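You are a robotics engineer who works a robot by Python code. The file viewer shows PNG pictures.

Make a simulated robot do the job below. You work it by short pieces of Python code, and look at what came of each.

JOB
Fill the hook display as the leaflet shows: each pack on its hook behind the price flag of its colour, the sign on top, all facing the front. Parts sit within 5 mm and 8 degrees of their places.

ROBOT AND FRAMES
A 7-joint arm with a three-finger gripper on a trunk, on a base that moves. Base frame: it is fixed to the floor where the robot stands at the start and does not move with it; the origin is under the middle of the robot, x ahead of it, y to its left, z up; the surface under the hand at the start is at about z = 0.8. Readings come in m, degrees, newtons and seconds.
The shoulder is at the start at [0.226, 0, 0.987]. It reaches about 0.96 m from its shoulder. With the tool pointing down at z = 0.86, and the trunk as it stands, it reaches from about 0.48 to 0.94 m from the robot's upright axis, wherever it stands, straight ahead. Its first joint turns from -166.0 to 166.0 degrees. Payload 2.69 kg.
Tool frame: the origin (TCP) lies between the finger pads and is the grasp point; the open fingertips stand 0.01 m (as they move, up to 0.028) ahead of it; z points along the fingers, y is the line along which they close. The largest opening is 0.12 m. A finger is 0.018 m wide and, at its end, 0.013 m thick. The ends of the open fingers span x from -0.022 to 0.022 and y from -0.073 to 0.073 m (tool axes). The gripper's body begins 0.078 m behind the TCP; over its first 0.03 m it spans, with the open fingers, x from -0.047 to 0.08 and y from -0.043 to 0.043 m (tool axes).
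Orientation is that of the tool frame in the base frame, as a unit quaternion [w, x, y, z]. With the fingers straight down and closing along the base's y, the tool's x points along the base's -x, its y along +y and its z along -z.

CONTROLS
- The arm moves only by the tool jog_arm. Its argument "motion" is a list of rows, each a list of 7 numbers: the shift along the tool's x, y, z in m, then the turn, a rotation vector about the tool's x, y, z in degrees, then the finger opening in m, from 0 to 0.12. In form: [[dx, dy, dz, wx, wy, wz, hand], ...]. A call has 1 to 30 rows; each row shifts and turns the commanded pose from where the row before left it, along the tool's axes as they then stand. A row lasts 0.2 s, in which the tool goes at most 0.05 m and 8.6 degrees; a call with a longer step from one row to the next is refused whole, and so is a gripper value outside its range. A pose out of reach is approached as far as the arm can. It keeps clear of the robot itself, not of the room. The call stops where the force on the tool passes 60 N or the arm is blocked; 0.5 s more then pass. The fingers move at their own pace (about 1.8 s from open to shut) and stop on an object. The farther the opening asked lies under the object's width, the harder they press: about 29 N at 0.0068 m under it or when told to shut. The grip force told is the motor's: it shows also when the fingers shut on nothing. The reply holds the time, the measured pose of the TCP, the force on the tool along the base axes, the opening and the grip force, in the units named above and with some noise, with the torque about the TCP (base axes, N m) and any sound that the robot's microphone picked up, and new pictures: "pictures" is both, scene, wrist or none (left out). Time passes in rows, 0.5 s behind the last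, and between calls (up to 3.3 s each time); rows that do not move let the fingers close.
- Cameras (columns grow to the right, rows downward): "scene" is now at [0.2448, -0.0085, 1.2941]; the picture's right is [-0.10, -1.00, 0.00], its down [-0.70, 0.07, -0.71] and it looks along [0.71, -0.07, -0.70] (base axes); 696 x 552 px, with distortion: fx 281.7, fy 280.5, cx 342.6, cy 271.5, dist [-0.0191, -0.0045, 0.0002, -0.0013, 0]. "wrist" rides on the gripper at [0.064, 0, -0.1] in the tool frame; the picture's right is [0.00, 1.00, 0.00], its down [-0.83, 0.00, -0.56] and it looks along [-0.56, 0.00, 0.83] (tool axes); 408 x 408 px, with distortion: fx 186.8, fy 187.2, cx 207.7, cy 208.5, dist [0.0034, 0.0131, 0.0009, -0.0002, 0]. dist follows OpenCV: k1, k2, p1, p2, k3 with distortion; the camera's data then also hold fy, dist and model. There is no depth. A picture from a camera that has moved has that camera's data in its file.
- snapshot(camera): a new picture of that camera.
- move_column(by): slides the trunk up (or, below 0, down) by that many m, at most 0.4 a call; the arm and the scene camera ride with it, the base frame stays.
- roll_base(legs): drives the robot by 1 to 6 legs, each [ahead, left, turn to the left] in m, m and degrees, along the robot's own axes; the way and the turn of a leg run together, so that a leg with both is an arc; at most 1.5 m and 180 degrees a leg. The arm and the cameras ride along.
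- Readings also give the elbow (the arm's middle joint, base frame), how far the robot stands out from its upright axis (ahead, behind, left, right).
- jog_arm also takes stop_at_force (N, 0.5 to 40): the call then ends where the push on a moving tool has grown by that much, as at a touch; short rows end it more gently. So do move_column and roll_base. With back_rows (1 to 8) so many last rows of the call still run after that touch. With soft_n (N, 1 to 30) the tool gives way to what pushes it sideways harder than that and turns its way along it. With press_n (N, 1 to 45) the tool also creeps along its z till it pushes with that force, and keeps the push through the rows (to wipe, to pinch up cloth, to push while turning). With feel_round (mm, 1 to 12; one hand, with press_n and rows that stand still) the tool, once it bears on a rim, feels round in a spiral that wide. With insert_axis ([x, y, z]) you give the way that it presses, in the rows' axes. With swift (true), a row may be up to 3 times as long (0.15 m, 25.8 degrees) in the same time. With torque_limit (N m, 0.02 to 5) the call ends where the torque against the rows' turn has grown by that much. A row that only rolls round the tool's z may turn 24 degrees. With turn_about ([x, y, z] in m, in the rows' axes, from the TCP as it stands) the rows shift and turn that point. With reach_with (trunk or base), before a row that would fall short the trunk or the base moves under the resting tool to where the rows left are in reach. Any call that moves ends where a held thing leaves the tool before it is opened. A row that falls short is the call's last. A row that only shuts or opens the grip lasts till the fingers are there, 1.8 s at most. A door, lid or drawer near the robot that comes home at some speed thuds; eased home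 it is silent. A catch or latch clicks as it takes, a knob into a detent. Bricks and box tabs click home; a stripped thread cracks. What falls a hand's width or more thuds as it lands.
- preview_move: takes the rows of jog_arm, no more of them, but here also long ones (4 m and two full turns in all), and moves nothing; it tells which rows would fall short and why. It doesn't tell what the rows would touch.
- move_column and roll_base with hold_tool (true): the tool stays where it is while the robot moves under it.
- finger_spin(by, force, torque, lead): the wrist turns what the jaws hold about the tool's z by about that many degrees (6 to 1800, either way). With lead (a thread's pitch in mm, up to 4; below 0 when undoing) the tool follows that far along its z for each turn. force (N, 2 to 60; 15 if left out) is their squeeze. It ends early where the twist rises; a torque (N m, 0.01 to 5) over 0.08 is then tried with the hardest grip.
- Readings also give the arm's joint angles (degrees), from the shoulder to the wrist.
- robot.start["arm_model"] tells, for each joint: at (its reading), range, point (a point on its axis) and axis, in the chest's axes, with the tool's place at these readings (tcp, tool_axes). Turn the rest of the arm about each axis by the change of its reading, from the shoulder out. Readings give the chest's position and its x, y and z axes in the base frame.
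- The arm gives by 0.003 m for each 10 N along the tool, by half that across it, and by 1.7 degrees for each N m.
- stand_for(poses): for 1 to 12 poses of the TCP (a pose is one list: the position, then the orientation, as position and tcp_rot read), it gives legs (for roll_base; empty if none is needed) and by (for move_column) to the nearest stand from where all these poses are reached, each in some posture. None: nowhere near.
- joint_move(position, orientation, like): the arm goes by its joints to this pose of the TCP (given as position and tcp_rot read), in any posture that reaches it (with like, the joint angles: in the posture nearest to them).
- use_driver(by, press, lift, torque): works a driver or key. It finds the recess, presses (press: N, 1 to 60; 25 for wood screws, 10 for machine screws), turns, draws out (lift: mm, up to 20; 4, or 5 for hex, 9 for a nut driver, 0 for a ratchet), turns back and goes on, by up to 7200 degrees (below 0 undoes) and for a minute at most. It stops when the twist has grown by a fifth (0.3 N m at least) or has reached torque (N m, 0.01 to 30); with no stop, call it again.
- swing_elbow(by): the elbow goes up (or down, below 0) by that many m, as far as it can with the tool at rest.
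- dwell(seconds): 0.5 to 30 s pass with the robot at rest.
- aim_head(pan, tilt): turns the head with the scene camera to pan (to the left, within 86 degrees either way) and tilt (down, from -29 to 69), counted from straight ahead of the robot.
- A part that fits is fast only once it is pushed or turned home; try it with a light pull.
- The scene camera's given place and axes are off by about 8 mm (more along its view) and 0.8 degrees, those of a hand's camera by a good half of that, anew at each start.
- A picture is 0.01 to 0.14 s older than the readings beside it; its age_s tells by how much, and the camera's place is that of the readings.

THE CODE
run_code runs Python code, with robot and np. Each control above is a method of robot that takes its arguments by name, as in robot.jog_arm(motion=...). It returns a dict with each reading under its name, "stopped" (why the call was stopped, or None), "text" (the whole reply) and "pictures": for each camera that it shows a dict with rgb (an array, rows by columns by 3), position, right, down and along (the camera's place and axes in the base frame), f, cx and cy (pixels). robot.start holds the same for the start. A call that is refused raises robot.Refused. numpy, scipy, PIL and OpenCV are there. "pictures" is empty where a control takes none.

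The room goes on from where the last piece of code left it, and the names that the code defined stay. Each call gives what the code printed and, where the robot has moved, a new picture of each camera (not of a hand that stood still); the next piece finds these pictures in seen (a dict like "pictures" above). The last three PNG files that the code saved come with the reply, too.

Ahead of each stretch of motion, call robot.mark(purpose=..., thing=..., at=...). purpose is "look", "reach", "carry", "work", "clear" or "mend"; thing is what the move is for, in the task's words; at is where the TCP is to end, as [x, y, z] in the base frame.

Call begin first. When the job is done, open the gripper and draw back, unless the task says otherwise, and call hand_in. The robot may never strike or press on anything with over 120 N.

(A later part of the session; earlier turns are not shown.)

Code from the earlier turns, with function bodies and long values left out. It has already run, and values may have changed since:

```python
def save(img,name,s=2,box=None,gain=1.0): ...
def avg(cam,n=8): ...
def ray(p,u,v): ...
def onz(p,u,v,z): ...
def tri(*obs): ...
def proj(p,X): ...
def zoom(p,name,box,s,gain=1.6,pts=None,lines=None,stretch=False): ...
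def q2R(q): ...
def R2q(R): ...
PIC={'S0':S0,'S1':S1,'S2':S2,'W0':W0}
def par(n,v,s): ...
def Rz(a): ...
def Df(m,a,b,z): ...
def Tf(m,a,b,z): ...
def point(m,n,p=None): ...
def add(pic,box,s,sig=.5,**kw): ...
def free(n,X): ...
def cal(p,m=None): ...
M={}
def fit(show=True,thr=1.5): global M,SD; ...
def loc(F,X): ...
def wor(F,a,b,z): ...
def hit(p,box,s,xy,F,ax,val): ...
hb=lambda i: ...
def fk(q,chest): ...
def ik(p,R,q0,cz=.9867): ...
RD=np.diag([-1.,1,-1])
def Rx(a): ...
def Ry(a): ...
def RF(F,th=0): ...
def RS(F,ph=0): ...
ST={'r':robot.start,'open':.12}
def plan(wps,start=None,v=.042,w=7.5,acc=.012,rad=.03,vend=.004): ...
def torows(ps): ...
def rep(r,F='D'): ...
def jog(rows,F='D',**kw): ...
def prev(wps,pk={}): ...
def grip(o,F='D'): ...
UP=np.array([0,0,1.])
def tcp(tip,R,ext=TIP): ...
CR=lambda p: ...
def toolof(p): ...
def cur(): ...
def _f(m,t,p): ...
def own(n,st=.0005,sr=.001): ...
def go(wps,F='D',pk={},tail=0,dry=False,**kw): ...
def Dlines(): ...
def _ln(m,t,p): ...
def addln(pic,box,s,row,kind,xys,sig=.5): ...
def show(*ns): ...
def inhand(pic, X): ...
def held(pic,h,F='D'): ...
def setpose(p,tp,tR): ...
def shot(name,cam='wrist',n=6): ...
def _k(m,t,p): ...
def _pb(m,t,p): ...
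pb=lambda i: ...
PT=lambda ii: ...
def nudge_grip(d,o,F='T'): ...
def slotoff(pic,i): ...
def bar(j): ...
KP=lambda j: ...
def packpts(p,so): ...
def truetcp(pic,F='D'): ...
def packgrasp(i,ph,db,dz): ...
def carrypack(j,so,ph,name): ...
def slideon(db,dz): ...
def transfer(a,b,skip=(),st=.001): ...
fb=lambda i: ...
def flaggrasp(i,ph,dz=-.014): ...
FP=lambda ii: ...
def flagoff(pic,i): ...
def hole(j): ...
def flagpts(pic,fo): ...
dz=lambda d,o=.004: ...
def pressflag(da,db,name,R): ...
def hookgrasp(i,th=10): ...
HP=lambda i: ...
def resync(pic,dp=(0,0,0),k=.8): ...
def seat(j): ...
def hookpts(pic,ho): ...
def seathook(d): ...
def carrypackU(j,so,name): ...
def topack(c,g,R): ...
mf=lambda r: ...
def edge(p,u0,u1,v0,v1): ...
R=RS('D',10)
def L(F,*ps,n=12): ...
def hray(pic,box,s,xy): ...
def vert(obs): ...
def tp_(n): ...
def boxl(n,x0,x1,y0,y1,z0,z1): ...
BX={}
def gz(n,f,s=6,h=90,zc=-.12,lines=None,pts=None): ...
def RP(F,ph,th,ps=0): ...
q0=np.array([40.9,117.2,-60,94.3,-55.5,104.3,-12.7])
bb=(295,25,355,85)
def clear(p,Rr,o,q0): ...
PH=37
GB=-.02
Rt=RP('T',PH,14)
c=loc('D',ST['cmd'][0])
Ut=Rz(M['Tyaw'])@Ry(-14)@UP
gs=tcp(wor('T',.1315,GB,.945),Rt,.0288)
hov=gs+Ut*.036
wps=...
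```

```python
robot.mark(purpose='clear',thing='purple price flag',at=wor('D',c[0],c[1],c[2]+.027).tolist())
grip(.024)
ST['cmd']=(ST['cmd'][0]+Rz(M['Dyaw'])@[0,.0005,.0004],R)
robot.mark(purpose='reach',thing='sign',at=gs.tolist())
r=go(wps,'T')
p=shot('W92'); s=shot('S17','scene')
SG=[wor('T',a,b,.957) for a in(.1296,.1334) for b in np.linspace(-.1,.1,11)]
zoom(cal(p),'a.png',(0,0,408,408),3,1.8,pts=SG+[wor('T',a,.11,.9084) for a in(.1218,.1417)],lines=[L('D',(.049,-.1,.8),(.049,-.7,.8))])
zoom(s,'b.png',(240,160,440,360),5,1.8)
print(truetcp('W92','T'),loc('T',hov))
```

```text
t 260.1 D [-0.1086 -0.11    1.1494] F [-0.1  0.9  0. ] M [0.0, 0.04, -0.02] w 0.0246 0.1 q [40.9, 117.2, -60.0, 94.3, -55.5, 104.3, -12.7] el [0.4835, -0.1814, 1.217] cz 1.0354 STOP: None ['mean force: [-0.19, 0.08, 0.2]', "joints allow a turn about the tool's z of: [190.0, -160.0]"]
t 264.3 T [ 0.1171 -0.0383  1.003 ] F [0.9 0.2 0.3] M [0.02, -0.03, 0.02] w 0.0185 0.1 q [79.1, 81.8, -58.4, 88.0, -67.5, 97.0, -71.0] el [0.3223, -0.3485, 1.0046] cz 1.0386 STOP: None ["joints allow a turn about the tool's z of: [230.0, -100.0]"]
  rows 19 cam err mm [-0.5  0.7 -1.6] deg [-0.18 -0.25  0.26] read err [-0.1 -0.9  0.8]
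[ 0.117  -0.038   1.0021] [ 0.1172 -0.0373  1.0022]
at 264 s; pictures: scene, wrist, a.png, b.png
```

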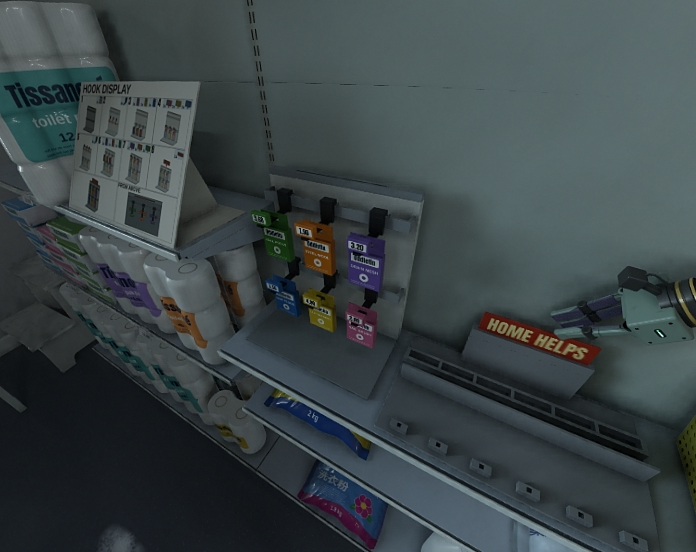

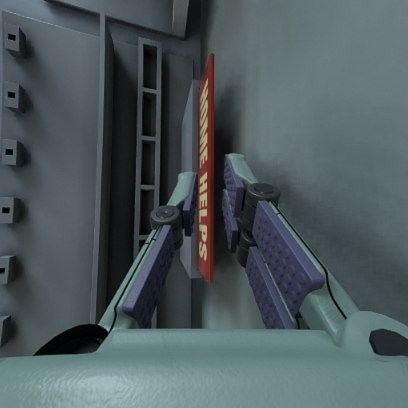

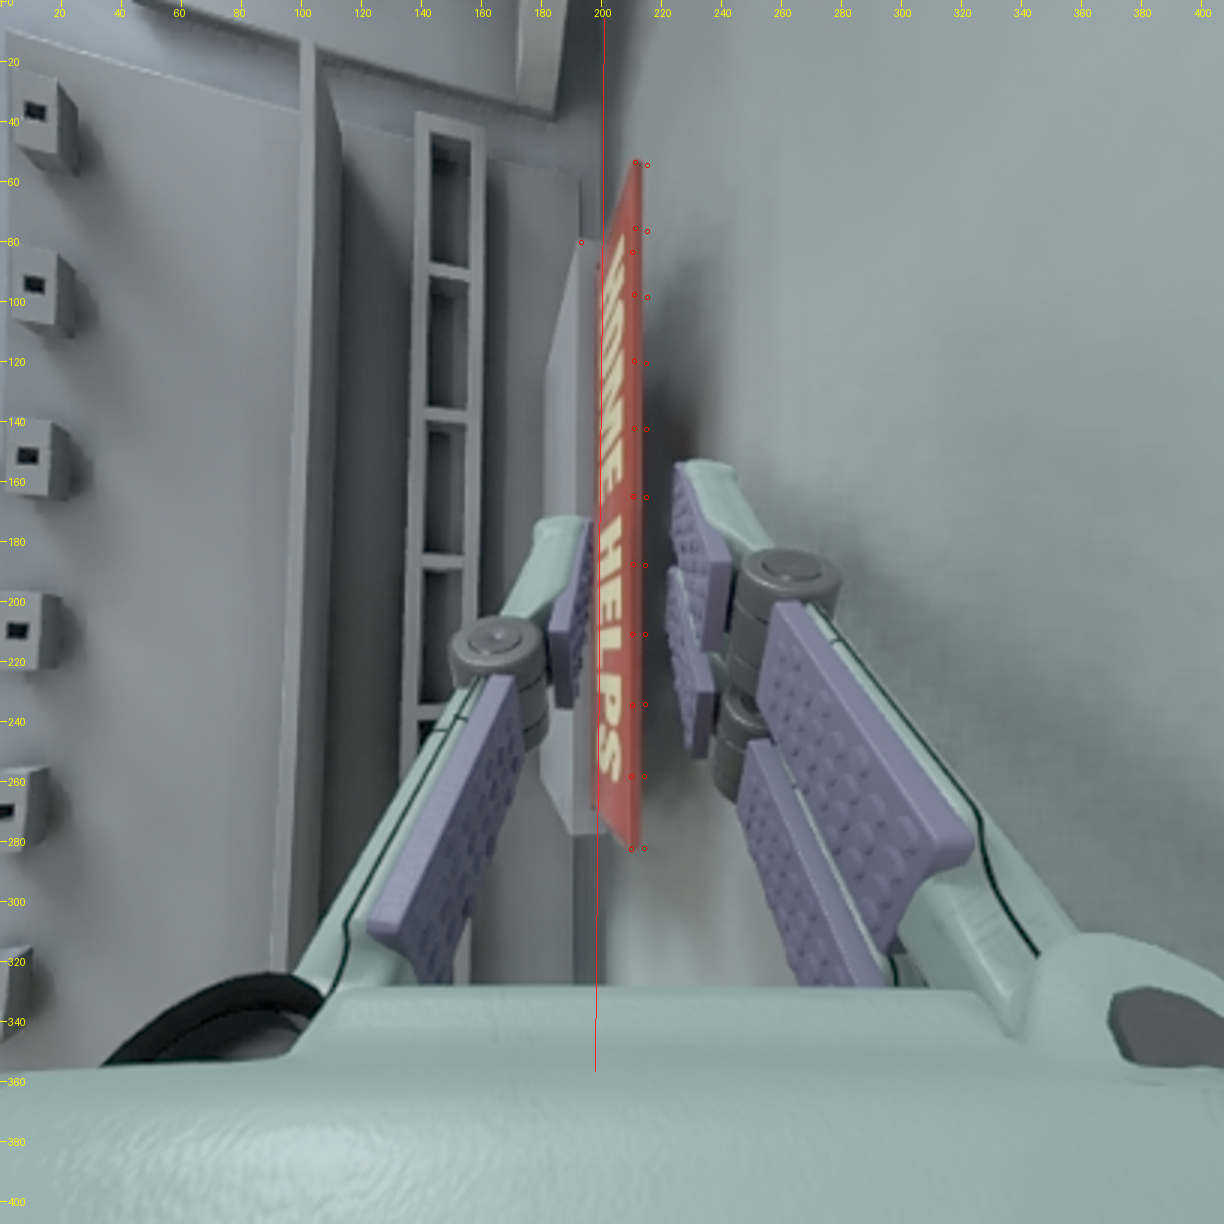

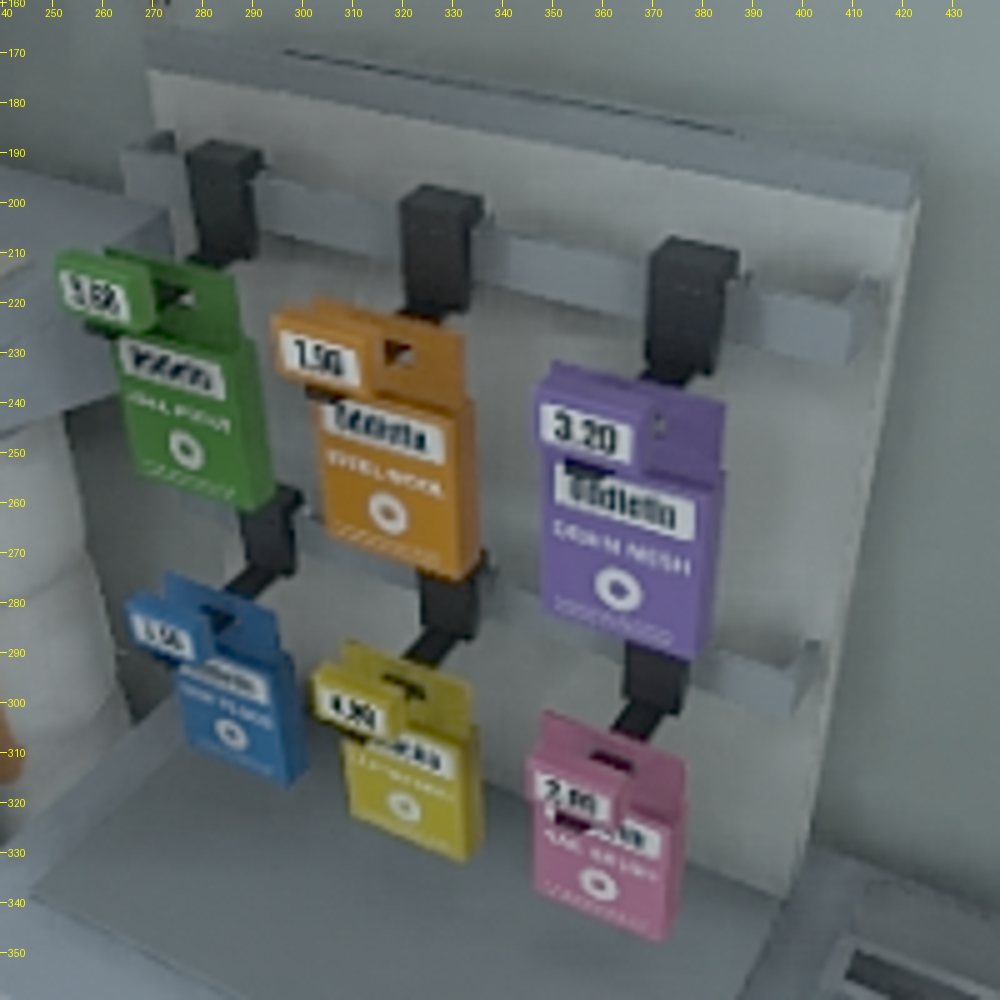

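```python
def redcols(p,vs,u0=195,u1=228):
    out=[]
    for v in vs:
        a=p['rgb'][v-2:v+3,u0:u1].mean(0); rd=a[:,0]-(a[:,1]+a[:,2])/2; g=a[:,1]
        out.append((v,rd.round(0).astype(int).tolist(),g.round(0).astype(int).tolist()))
    return out
p=PIC['W92']
for o in redcols(p,[70,120,168,220,272],204,218): print(o)
c_=cal(p)
print(proj(c_,[p['tp']+p['tR']@np.array([x,0,z]) for x,z in[(.07,.12),(0,.06),(-.07,.01),(0,.015)]]))
print([ (p['tR'].T@(wor('T',.1315,b,.957)-p['tp'])).round(4) for b in(.1,-.02,-.1)])
print(proj(c_,[wor('T',a,b,.957) for b in(.08,0,-.09) for a in(.1296,.1334)]).round(1))
zoom(c_,'a.png',(165,20,235,120),11,1.8,pts=SG+[wor('T',a,.11,.9084) for a in(.1218,.1417)]+[wor('D',a,-.1697,.805) for a in(0,.02)])
zoom(c_,'b.png',(165,210,235,300),11,1.8,pts=SG+[wor('T',a,-.11,.9084) for a in(.1218,.1417)])
```

```text
(70, [9, 24, 41, 53, 61, 66, 66, 60, 51, 35, 13, -3, -10, -11], [42, 43, 38, 39, 41, 42, 44, 37, 31, 34, 71, 88, 89, 89])
(120, [31, 32, 34, 45, 60, 68, 66, 59, 51, 35, 15, 0, -5, -6], [112, 120, 150, 104, 45, 39, 41, 30, 32, 33, 30, 32, 34, 34])
(168, [68, 70, 72, 74, 74, 70, 61, 51, 43, 30, 13, 2, -2, -2], [49, 45, 42, 38, 37, 37, 32, 26, 29, 31, 12, 12, 14, 14])
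(220, [68, 70, 71, 71, 71, 66, 59, 51, 41, 26, 10, 1, -2, -2], [50, 48, 46, 45, 44, 41, 29, 22, 25, 21, 10, 12, 13, 13])
(272, [62, 65, 66, 68, 68, 65, 59, 53, 41, 22, 5, -3, -5, -5], [50, 47, 44, 43, 41, 47, 30, 29, 31, 40, 49, 52, 53, 53])
[[209.5518  70.9051]
 [209.1793 167.4168]
 [208.6653 266.9681]
 [209.754  192.5501]]
[array([0.0818, 0.0033, 0.1208]), array([-0.0141,  0.0031,  0.0486]), array([-0.078 ,  0.0029,  0.0005])]
[[211.3  75.8]
 [215.4  76.6]
 [210.7 164.9]
 [214.9 165.2]
 [210.  270.5]
 [214.4 270.2]]
at 264 s; pictures: a.png, b.png
```

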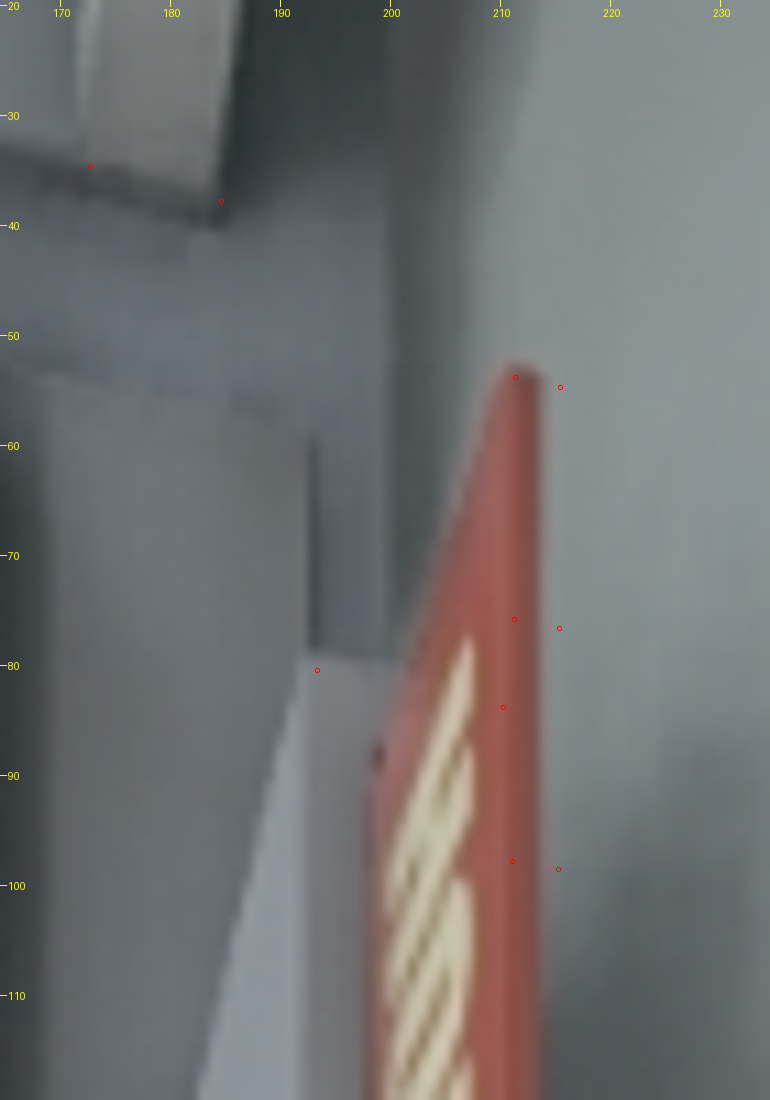

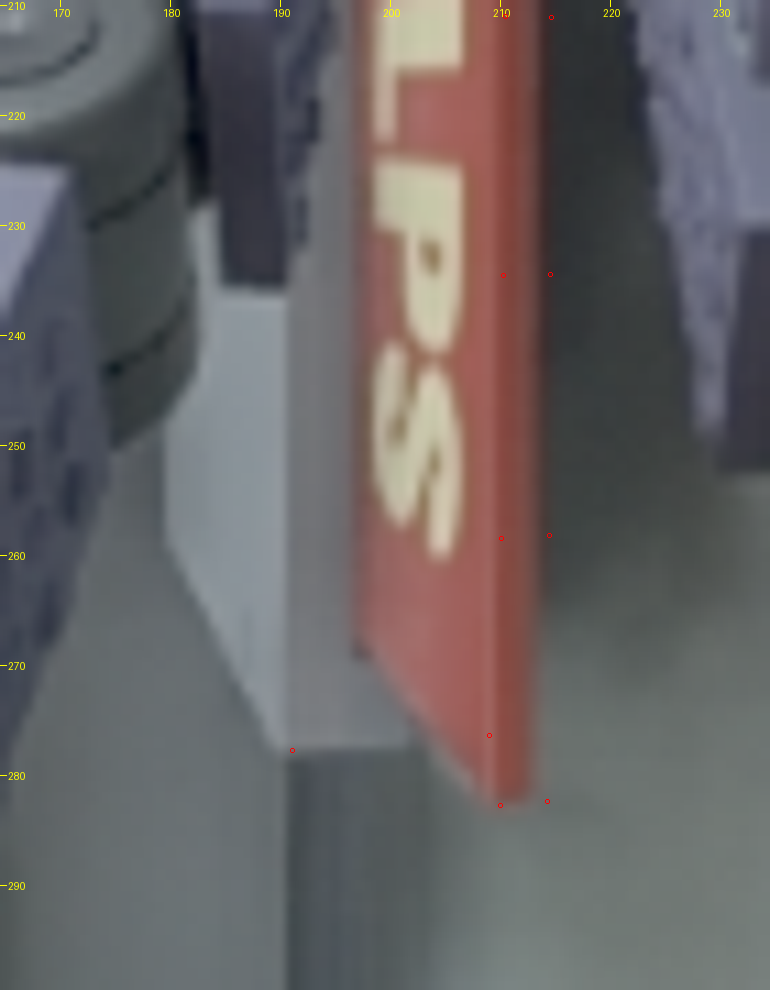

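```python
QT=Rz(M['Tyaw'])
gs2=gs+QT@[-.002,0,0]
r=go([dict(p=gs2+Ut*.024,rad=.005),dict(p=gs2)],'T',pk=dict(v=.005,vend=.003),stop_at_force=3,tail=2)
p=shot('W93'); c_=cal(p)
zoom(c_,'a.png',(130,40,300,330),5,1.8,pts=SG+[wor('T',a,b,.9084) for a in(.1218,.1417) for b in(-.11,.11)])
for o in redcols(p,[70,120,280],204,220): print(o)
print(proj(c_,[wor('T',a,b,.957) for b in(.06,.03,-.09) for a in(.1296,.1334)]).round(1))
print([ (p['tR'].T@(wor('T',.1315,b,.957)-p['tp'])).round(4) for b in(.1,-.02,-.1)])
s=shot('S18','scene'); zoom(s,'b.png',(456,240,696,400),5,1.8)
```

```text
t 266.5 T [ 0.1248 -0.0369  0.9669] F [-0.3  0.2 -0.4] M [-0.02, -0.01, 0.02] w 0.0185 0.1 q [79.2, 78.9, -60.7, 88.6, -70.1, 95.2, -72.8] el [0.3271, -0.3418, 0.9853] cz 1.0386 STOP: None ['mean force: [-0.25, 0.23, -0.17]', "joints allow a turn about the tool's z of: [260.0, -100.0]"]
  rows 10 cam err mm [ 0.8  1.5 -0.1] deg [-0.28 -0.38  0.23] read err [ 0.8  0.5 -0.4]
(70, [21, 23, 31, 41, 51, 60, 67, 71, 71, 68, 62, 57, 45, 25, 4, -7], [153, 152, 119, 89, 82, 51, 38, 38, 40, 42, 33, 33, 35, 42, 69, 75])
(120, [22, 21, 21, 25, 38, 55, 69, 74, 74, 69, 63, 58, 47, 29, 11, 0], [149, 157, 159, 159, 131, 60, 37, 36, 38, 38, 33, 34, 37, 32, 16, 17])
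(280, [62, 62, 61, 60, 58, 57, 55, 49, 39, 31, 28, 25, 18, 8, 0, -3], [52, 50, 47, 44, 40, 39, 39, 37, 26, 20, 20, 21, 23, 38, 47, 48])
[[213.9  65.2]
 [219.1  66.3]
 [213.6 107.9]
 [218.9 108.8]
 [212.6 287.9]
 [218.2 287.4]]
[array([0.1027, 0.0043, 0.091 ]), array([0.0067, 0.0041, 0.019 ]), array([-0.0573,  0.004 , -0.029 ])]
at 267 s; pictures: scene, wrist, a.png, b.png
```

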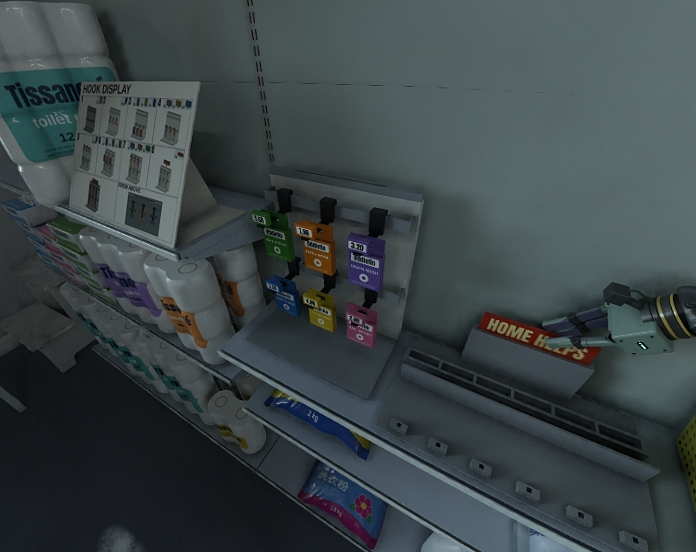

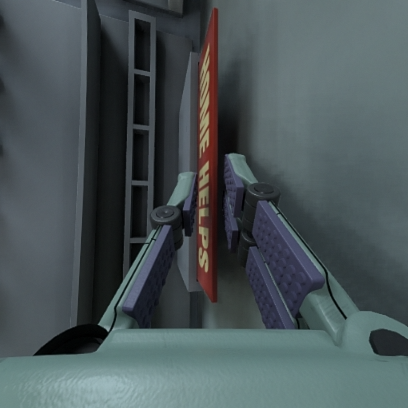

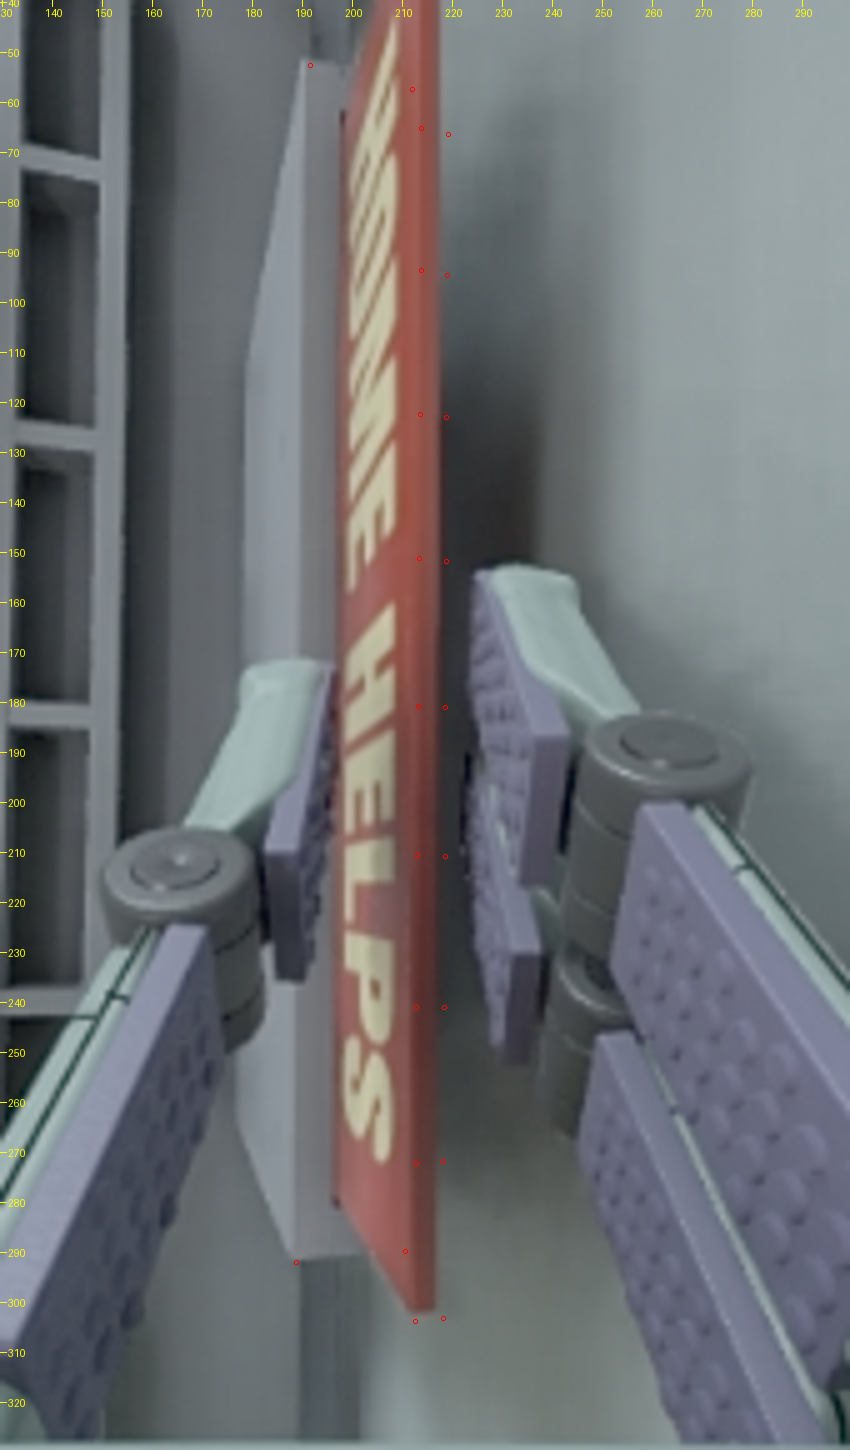

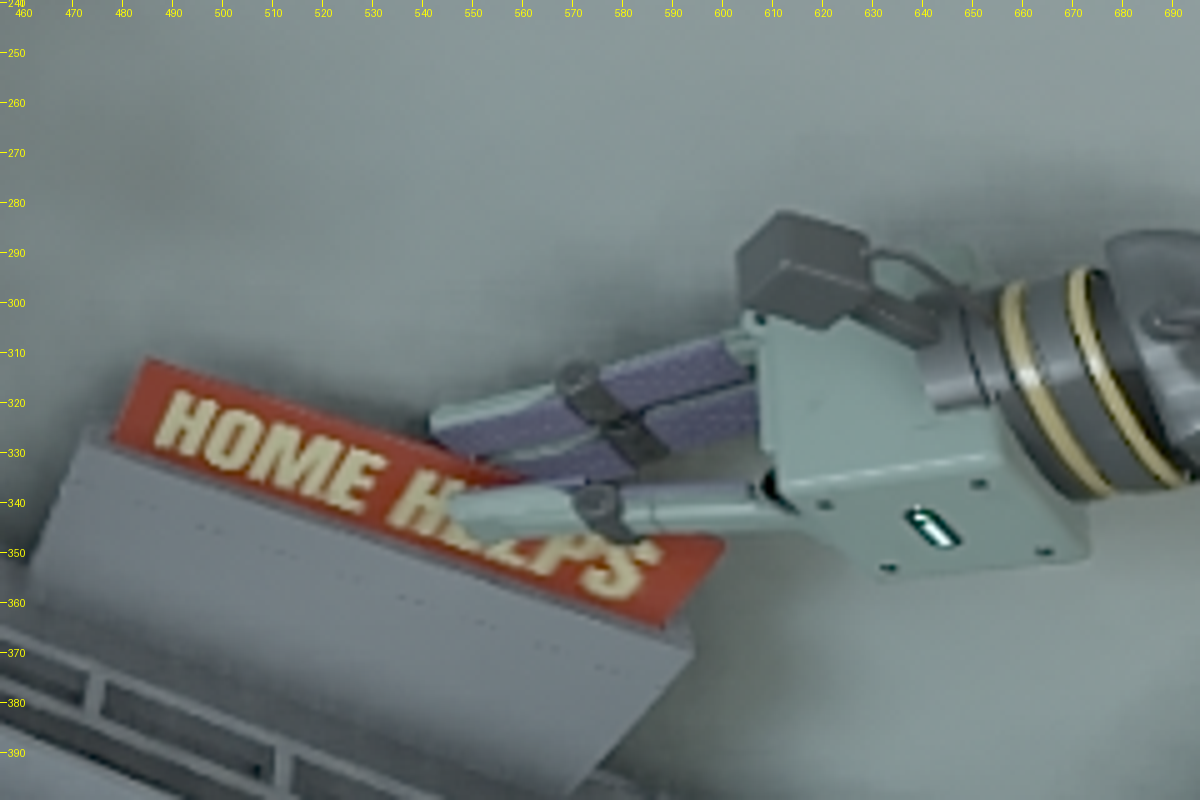

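```python
r=grip(0.,'T'); print(r['text'])
p=shot('W94'); zoom(cal(p),'b.png',(130,0,300,330),4,1.8)
F0=np.array(r['wrist_force']); print('F in T',QT.T@F0,'M in T',QT.T@np.array(r['moment']))
assert np.linalg.norm(F0)<14 and .002<r['gripper_width']<.010
P0=ST['cmd'][0]+Rt@np.array([0,0,.0245]); piv=np.array([0,0,.0245])
def at(s,da,th):
    Rr=RP('T',PH,th); return dict(p=P0+QT@[da,0,s]-Rr@piv,R=Rr,rad=.002)
wps=[at(.005,-.002,12.7),at(.010,-.0041,11.1),at(.015,-.0064,9.5),at(.018,-.0075,9),at(.036,-.0104,9)]
robot.mark(purpose='carry',thing='sign',at=tcp(wor('D',.008,GB,1.23),RP('D',PH,3),.0288).tolist())
r=go(wps,'T',pk=dict(v=.003,vend=.003,w=1.0),stop_at_force=15)
print(r['text'])
p=shot('W95'); zoom(cal(p),'a.png',(130,0,300,330),4,1.8)
s=shot('S19','scene'); zoom(s,'c.png',(456,240,696,400),5,1.8)
```

```text
t 267.5 T [ 0.1235 -0.0371  0.9679] F [-3.3 -0.4 -0.1] M [0.19, 0.44, -0.23] w 0.0068 28.8 q [79.1, 79.0, -60.8, 88.4, -69.8, 95.5, -72.1] el [0.3211, -0.3449, 0.9884] cz 1.0386 STOP: None ['mean force: [-1.68, 0.39, 0.04]', "joints allow a turn about the tool's z of: [260.0, -100.0]"]
t: 267.5
position: [0.7108, -0.2289, 0.9679]
tcp_rot: [-0.12, 0.694, 0.638, 0.312]
wrist_force: [-3.3, 0.1, -0.1]
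mean force: [-1.68, 0.39, 0.04]
moment: [0.19, 0.44, -0.23]
gripper_width: 0.0068
finger_force: 28.8
joint angles: [79.1, 79.0, -60.8, 88.4, -69.8, 95.5, -72.1]
elbow: [0.3211, -0.3449, 0.9884]
joints allow a turn about the tool's z of: [260.0, -100.0]
trunk travel left (down, up): [-0.612, 0.001]
robot x, y, heading: [-0.0015, 0.0011, 0.0]
stands out: [0.734, 0.306, 0.306, 0.429]
chest position: [0.1259, 0.0, 1.0386]
chest axes: [[1.0, 0.0, 0.0002], [0.0, 1.0, -0.0001], [-0.0002, 0.0001, 1.0]]
head pan, tilt: [20.1, 36.0]
F in T [-3.276  -0.4097 -0.1   ] M in T [ 0.1199  0.464  -0.23  ]
t 270.6 T [ 0.1165 -0.0382  1.0022] F [ 1.3  2.6 -5.1] M [-0.26, 0.41, -0.22] w 0.0049 27.4 q [77.3, 83.8, -59.4, 84.6, -65.7, 100.3, -68.8] el [0.3331, -0.3451, 1.0183] cz 1.0385 STOP: None ["joints allow a turn about the tool's z of: [220.0, -100.0]"]
  rows 13 cam err mm [ 1.5 -0.3 -2.3] deg [-0.45 -0.01  0.17] read err [ 1.3 -0.8 -1.5]
t: 270.6
position: [0.7037, -0.2289, 1.0022]
tcp_rot: [-0.147, 0.703, 0.634, 0.286]
wrist_force: [1.7, 2.4, -5.1]
moment: [-0.26, 0.41, -0.22]
gripper_width: 0.0049
finger_force: 27.4
joint angles: [77.3, 83.8, -59.4, 84.6, -65.7, 100.3, -68.8]
elbow: [0.3331, -0.3451, 1.0183]
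joints allow a turn about the tool's z of: [220.0, -100.0]
trunk travel left (down, up): [-0.612, 0.001]
robot x, y, heading: [-0.0015, 0.0011, 0.0]
stands out: [0.728, 0.306, 0.306, 0.428]
chest position: [0.1265, 0.0, 1.0385]
chest axes: [[1.0, 0.0, -0.0005], [0.0, 1.0, -0.0001], [0.0005, 0.0001, 1.0]]
head pan, tilt: [20.1, 36.0]
at 271 s; pictures: scene, wrist, b.png, a.png, c.png
```

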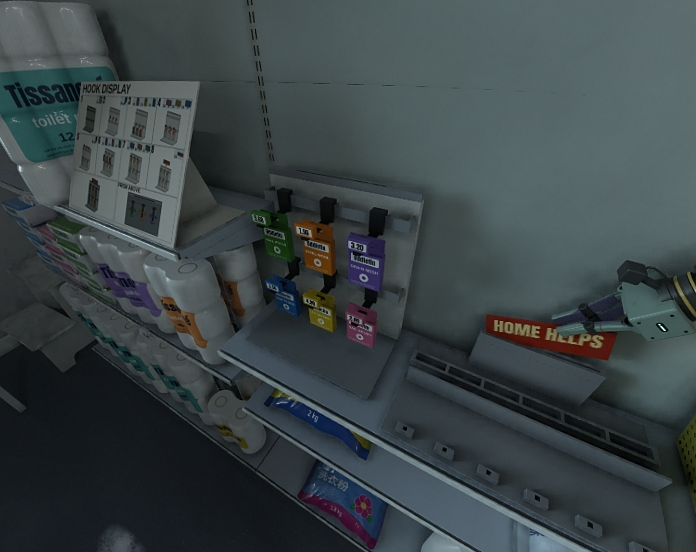

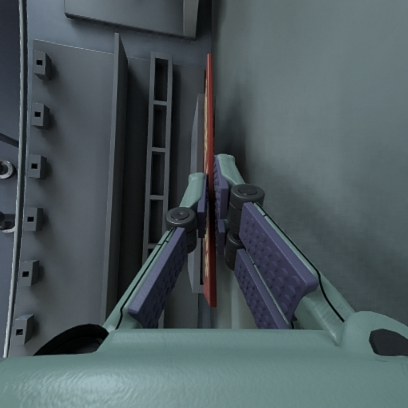

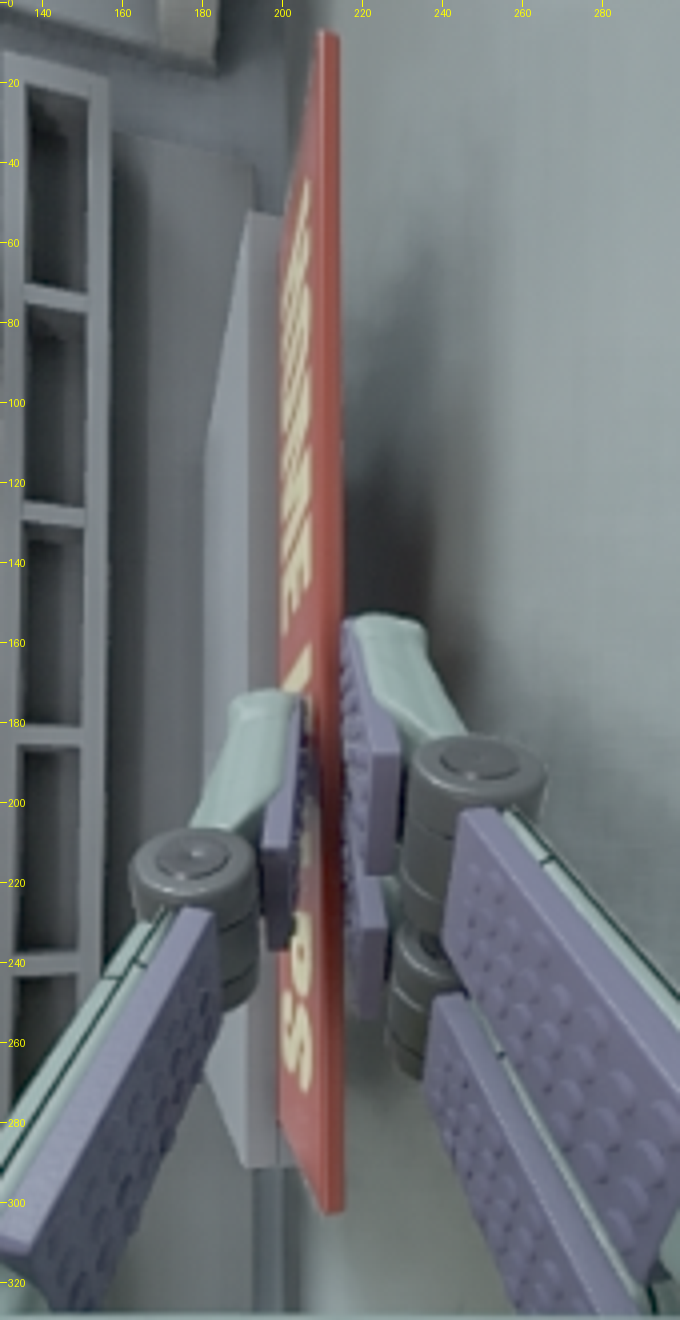

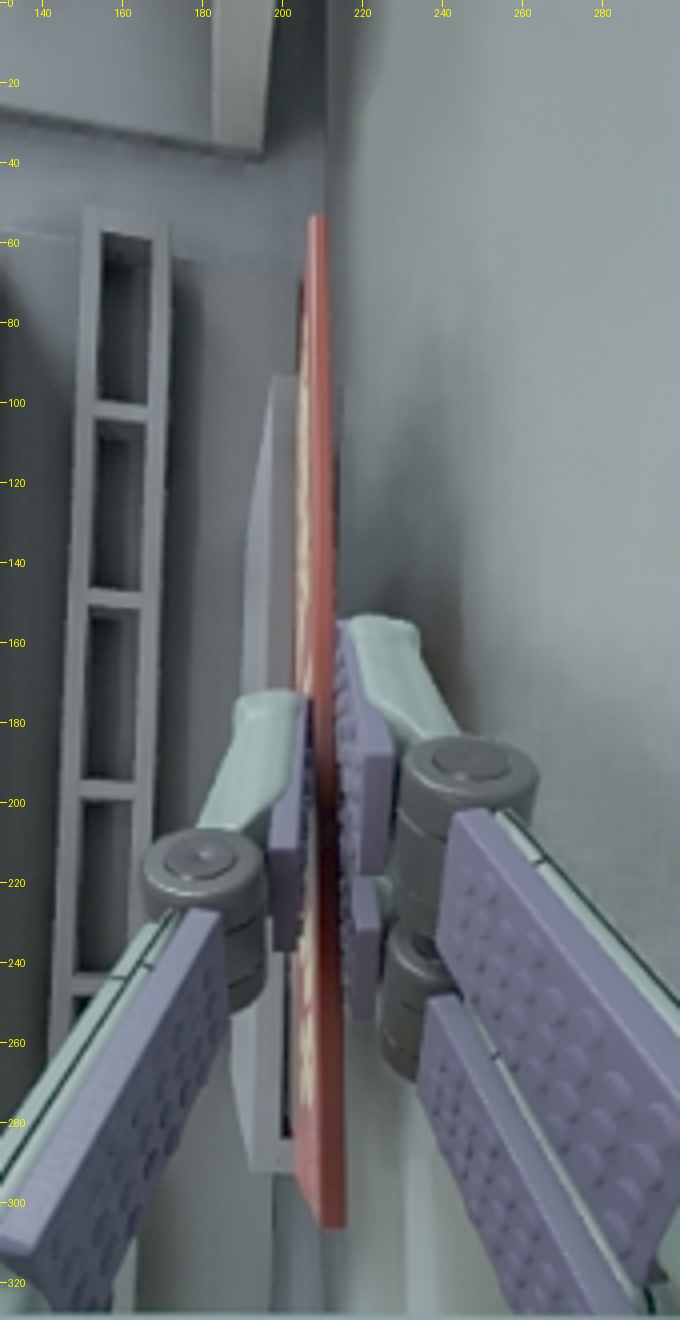

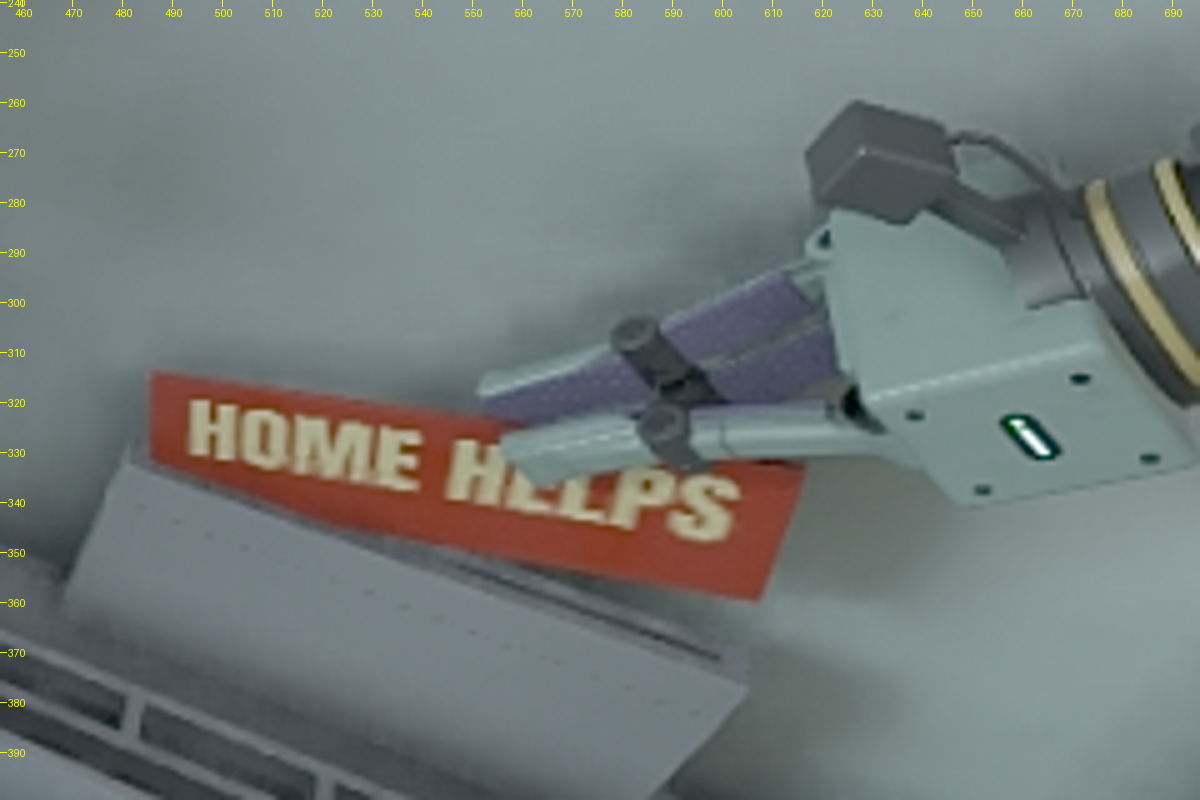

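```python
zoom(cal(PIC['S17']),'a.png',(370,300,696,552),4,1.9)
zoom(cal(PIC['S19']),'b.png',(370,300,696,552),4,1.9)
zoom(cal(PIC['W95']),'c.png',(0,0,260,360),4,1.9)
```

```text
at 271 s; pictures: a.png, b.png, c.png
```

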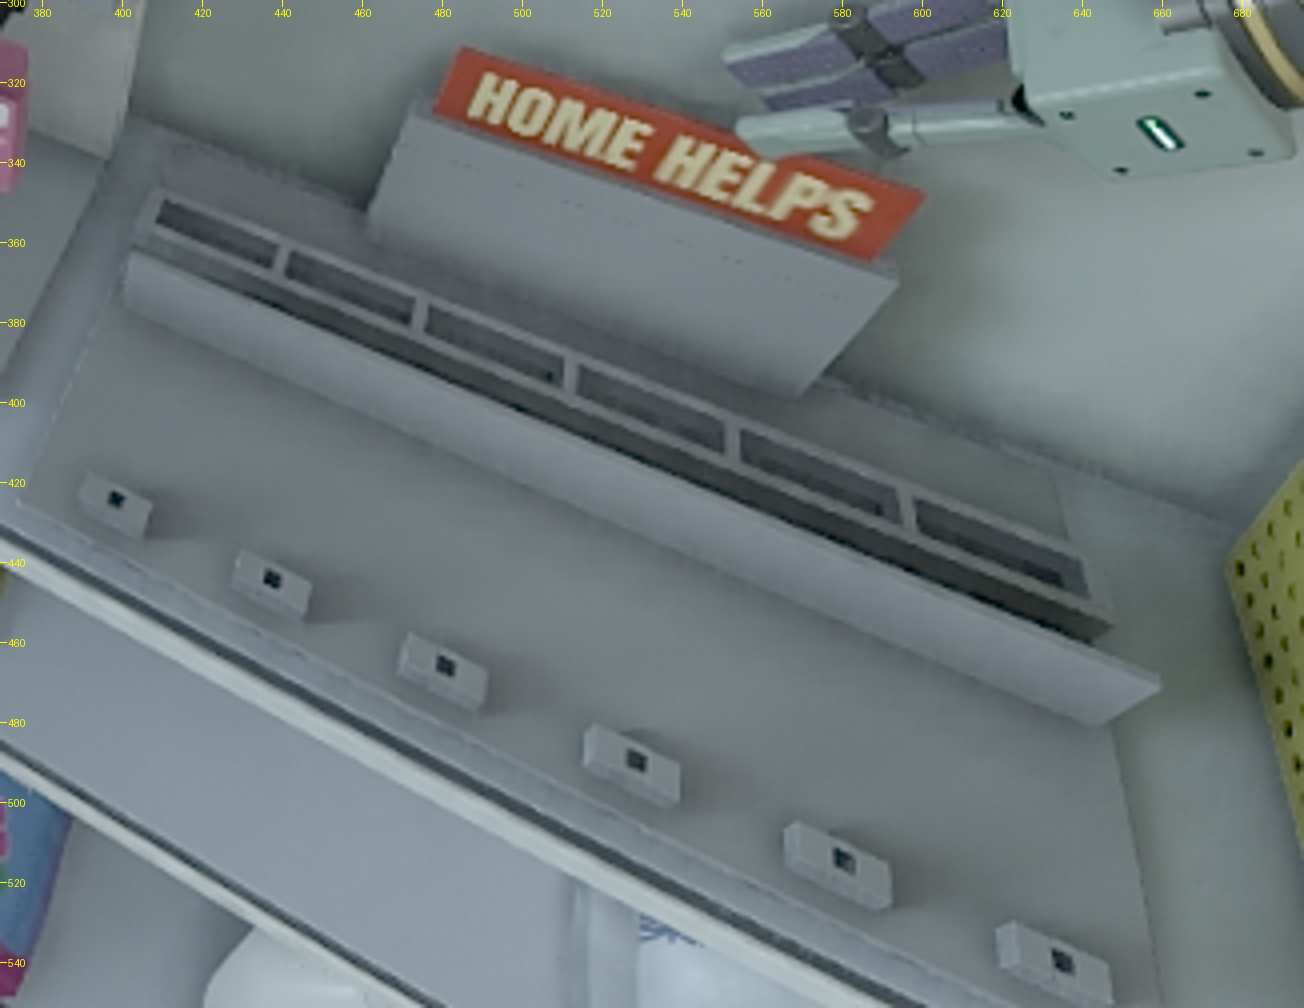

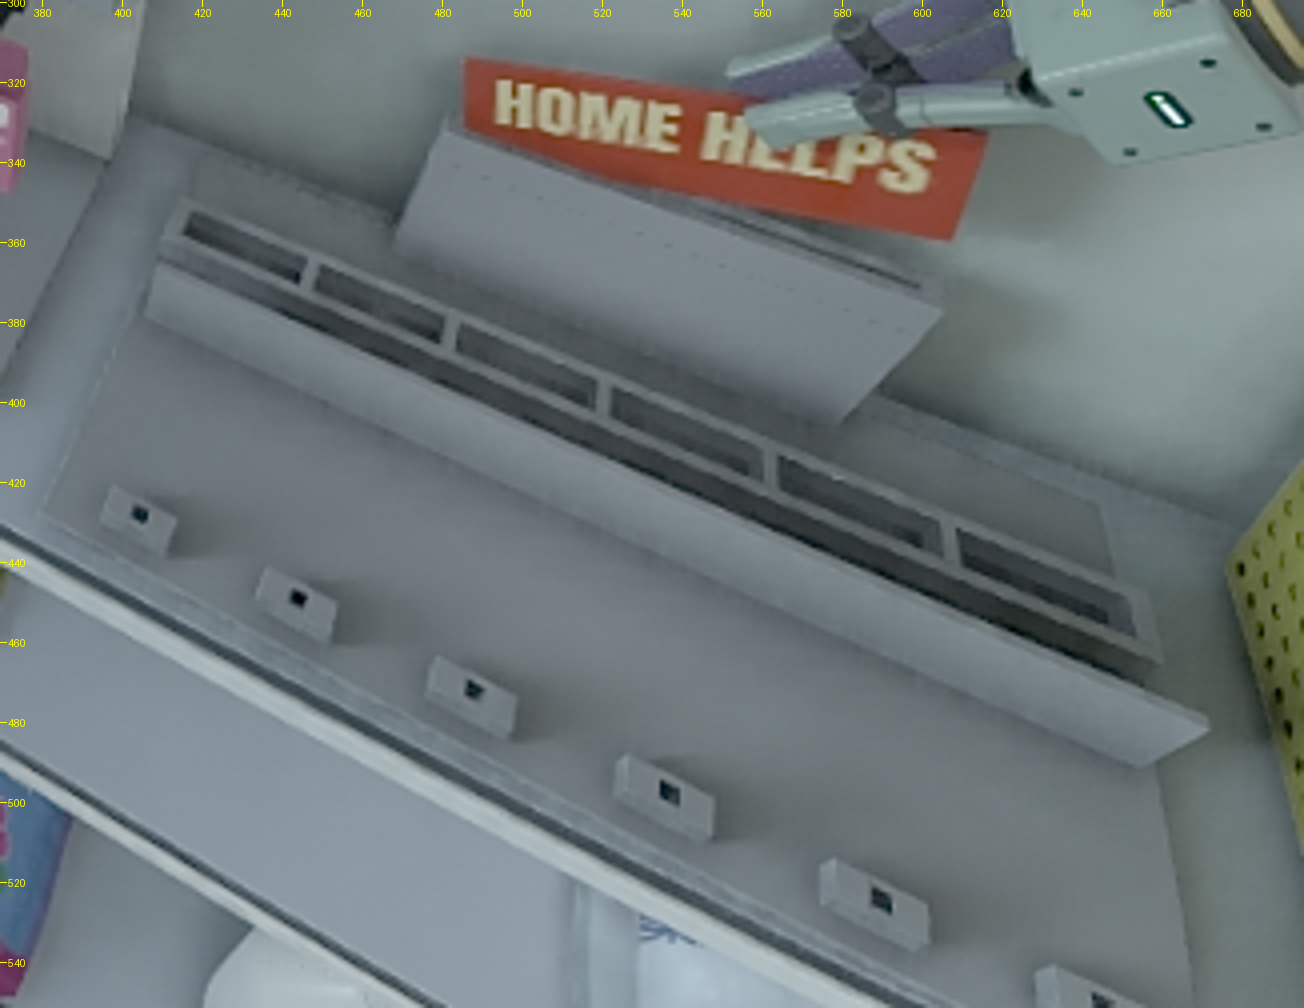

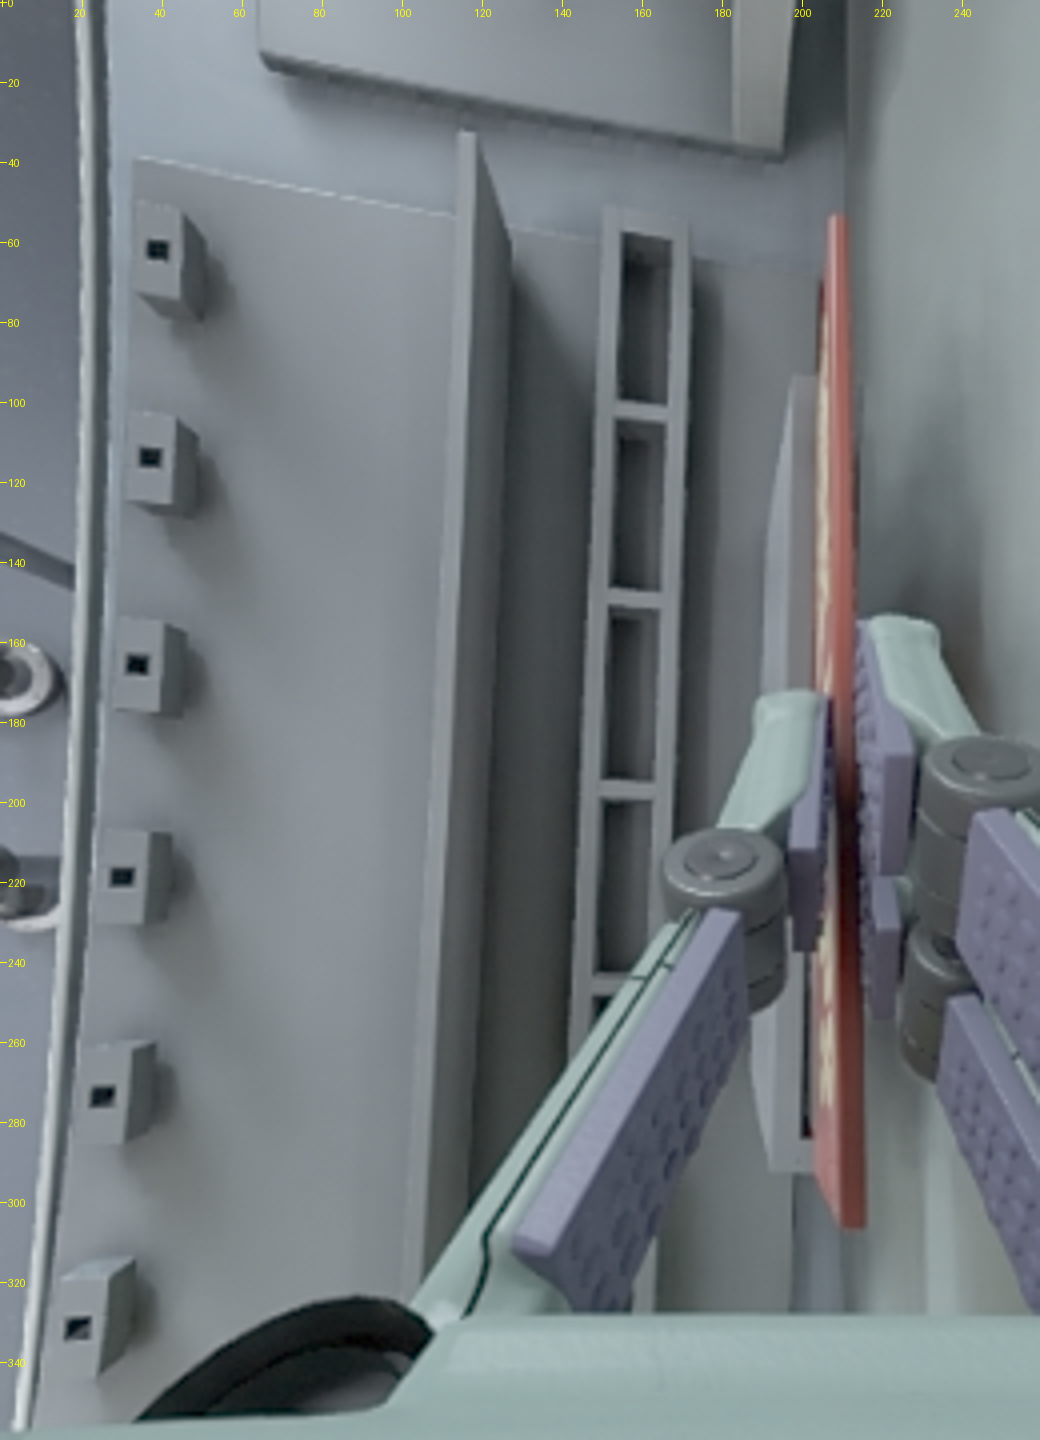

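```python
bS=(370,300,696,552); bW=(0,0,260,360)
old=[(116,499),(272,579),(445,665),(636,760),(844,859),(1063,961)]
new=[(141,514),(298,598),(473,689),(669,792),(881,899)]
neww=[(158,250),(150,457),(137,664),(122,877),(103,1096),(77,1328)]
X0=[hit(PIC['S17'],bS,4,xy,'T',2,.818) for xy in old]; print(np.round(X0,4))
print(np.round([hit(PIC['S19'],bS,4,xy,'T',2,.818)-x for xy,x in zip(new,X0)],4))
print(np.round([hit(PIC['W95'],bW,4,xy,'T',2,.818) for xy in neww],4))
print('holder',[ (hit(PIC['S17'],bS,4,a,'T',2,.9084).round(4),hit(PIC['S19'],bS,4,b,'T',2,.9084).round(4)) for a,b in[((897,283),(943,311)),((412,112),(442,126))]])
print('holder w',[hit(PIC['W95'],bW,4,xy,'T',2,.9084).round(4) for xy in[(793,376),(770,1172),(803,1138),(860,381)]])
def px(box,s,xy): return box[0]+xy[0]/s-.5,box[1]+xy[1]/s-.5
def tr(*ob):
    X,e=tri(*[(cal(PIC[n]),*px(b,s,xy)) for n,b,s,xy in ob]); return X,e
b5=(456,240,696,400)
TL,e1=tr(('S19',b5,5,(150,372)),('W95',bW,4,(832,215))); TR,e2=tr(('S19',b5,5,(806,466)),('W95',bW,4,(843,1227))); BR,e3=tr(('S19',b5,5,(760,601)),('W95',bW,4,(814,1168)))
print('TL',loc('T',TL).round(4),e1,'TR',loc('T',TR).round(4),e2,'BR',loc('T',BR).round(4),e3, np.linalg.norm(TL-TR),np.linalg.norm(TR-BR))
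print('F',QT.T@np.array(r['wrist_force']),'M',QT.T@np.array(r['moment']))
zoom(cal(PIC['W95']),'a.png',(180,45,230,135),14,1.7)
zoom(cal(PIC['W95']),'b.png',(180,235,230,315),14,1.7)
zoom(cal(PIC['S19']),'c.png',(470,300,630,385),9,1.7)
```

```text
[[-0.0981  0.1847  0.818 ]
 [-0.0983  0.1111  0.818 ]
 [-0.0978  0.0375  0.818 ]
 [-0.0979 -0.0364  0.818 ]
 [-0.0972 -0.1104  0.818 ]
 [-0.0974 -0.1842  0.818 ]]
[[-0.0009 -0.0125  0.    ]
 [-0.0023 -0.012   0.    ]
 [-0.0038 -0.0116  0.    ]
 [-0.0058 -0.012   0.    ]
 [-0.0079 -0.0118  0.    ]]
[[-0.0974  0.1717  0.818 ]
 [-0.0988  0.0982  0.818 ]
 [-0.1005  0.0249  0.818 ]
 [-0.1017 -0.0489  0.818 ]
 [-0.103  -0.1221  0.818 ]
 [-0.1046 -0.1956  0.818 ]]
holder [(array([ 0.122 , -0.1092,  0.9084]), array([ 0.1141, -0.1261,  0.9084])), (array([0.1253, 0.1099, 0.9084]), array([0.1224, 0.0945, 0.9084]))]
holder w [array([0.118 , 0.094 , 0.9084]), array([ 0.1137, -0.1263,  0.9084]), array([ 0.1225, -0.1178,  0.9084]), array([0.1373, 0.0948, 0.9084])]
TL [0.1215 0.0973 0.958 ] [0.0005, 0.0005] TR [ 0.1153 -0.0941  1.0112] [0.0003, 0.0003] BR [ 0.1204 -0.1125  0.9448] [0.0008, 0.0008] 0.19877492226793247 0.06917994802557122
F [ 1.3099  2.6333 -5.1   ] M [-0.3201  0.365  -0.22  ]
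at 271 s; pictures: a.png, b.png, c.png
```

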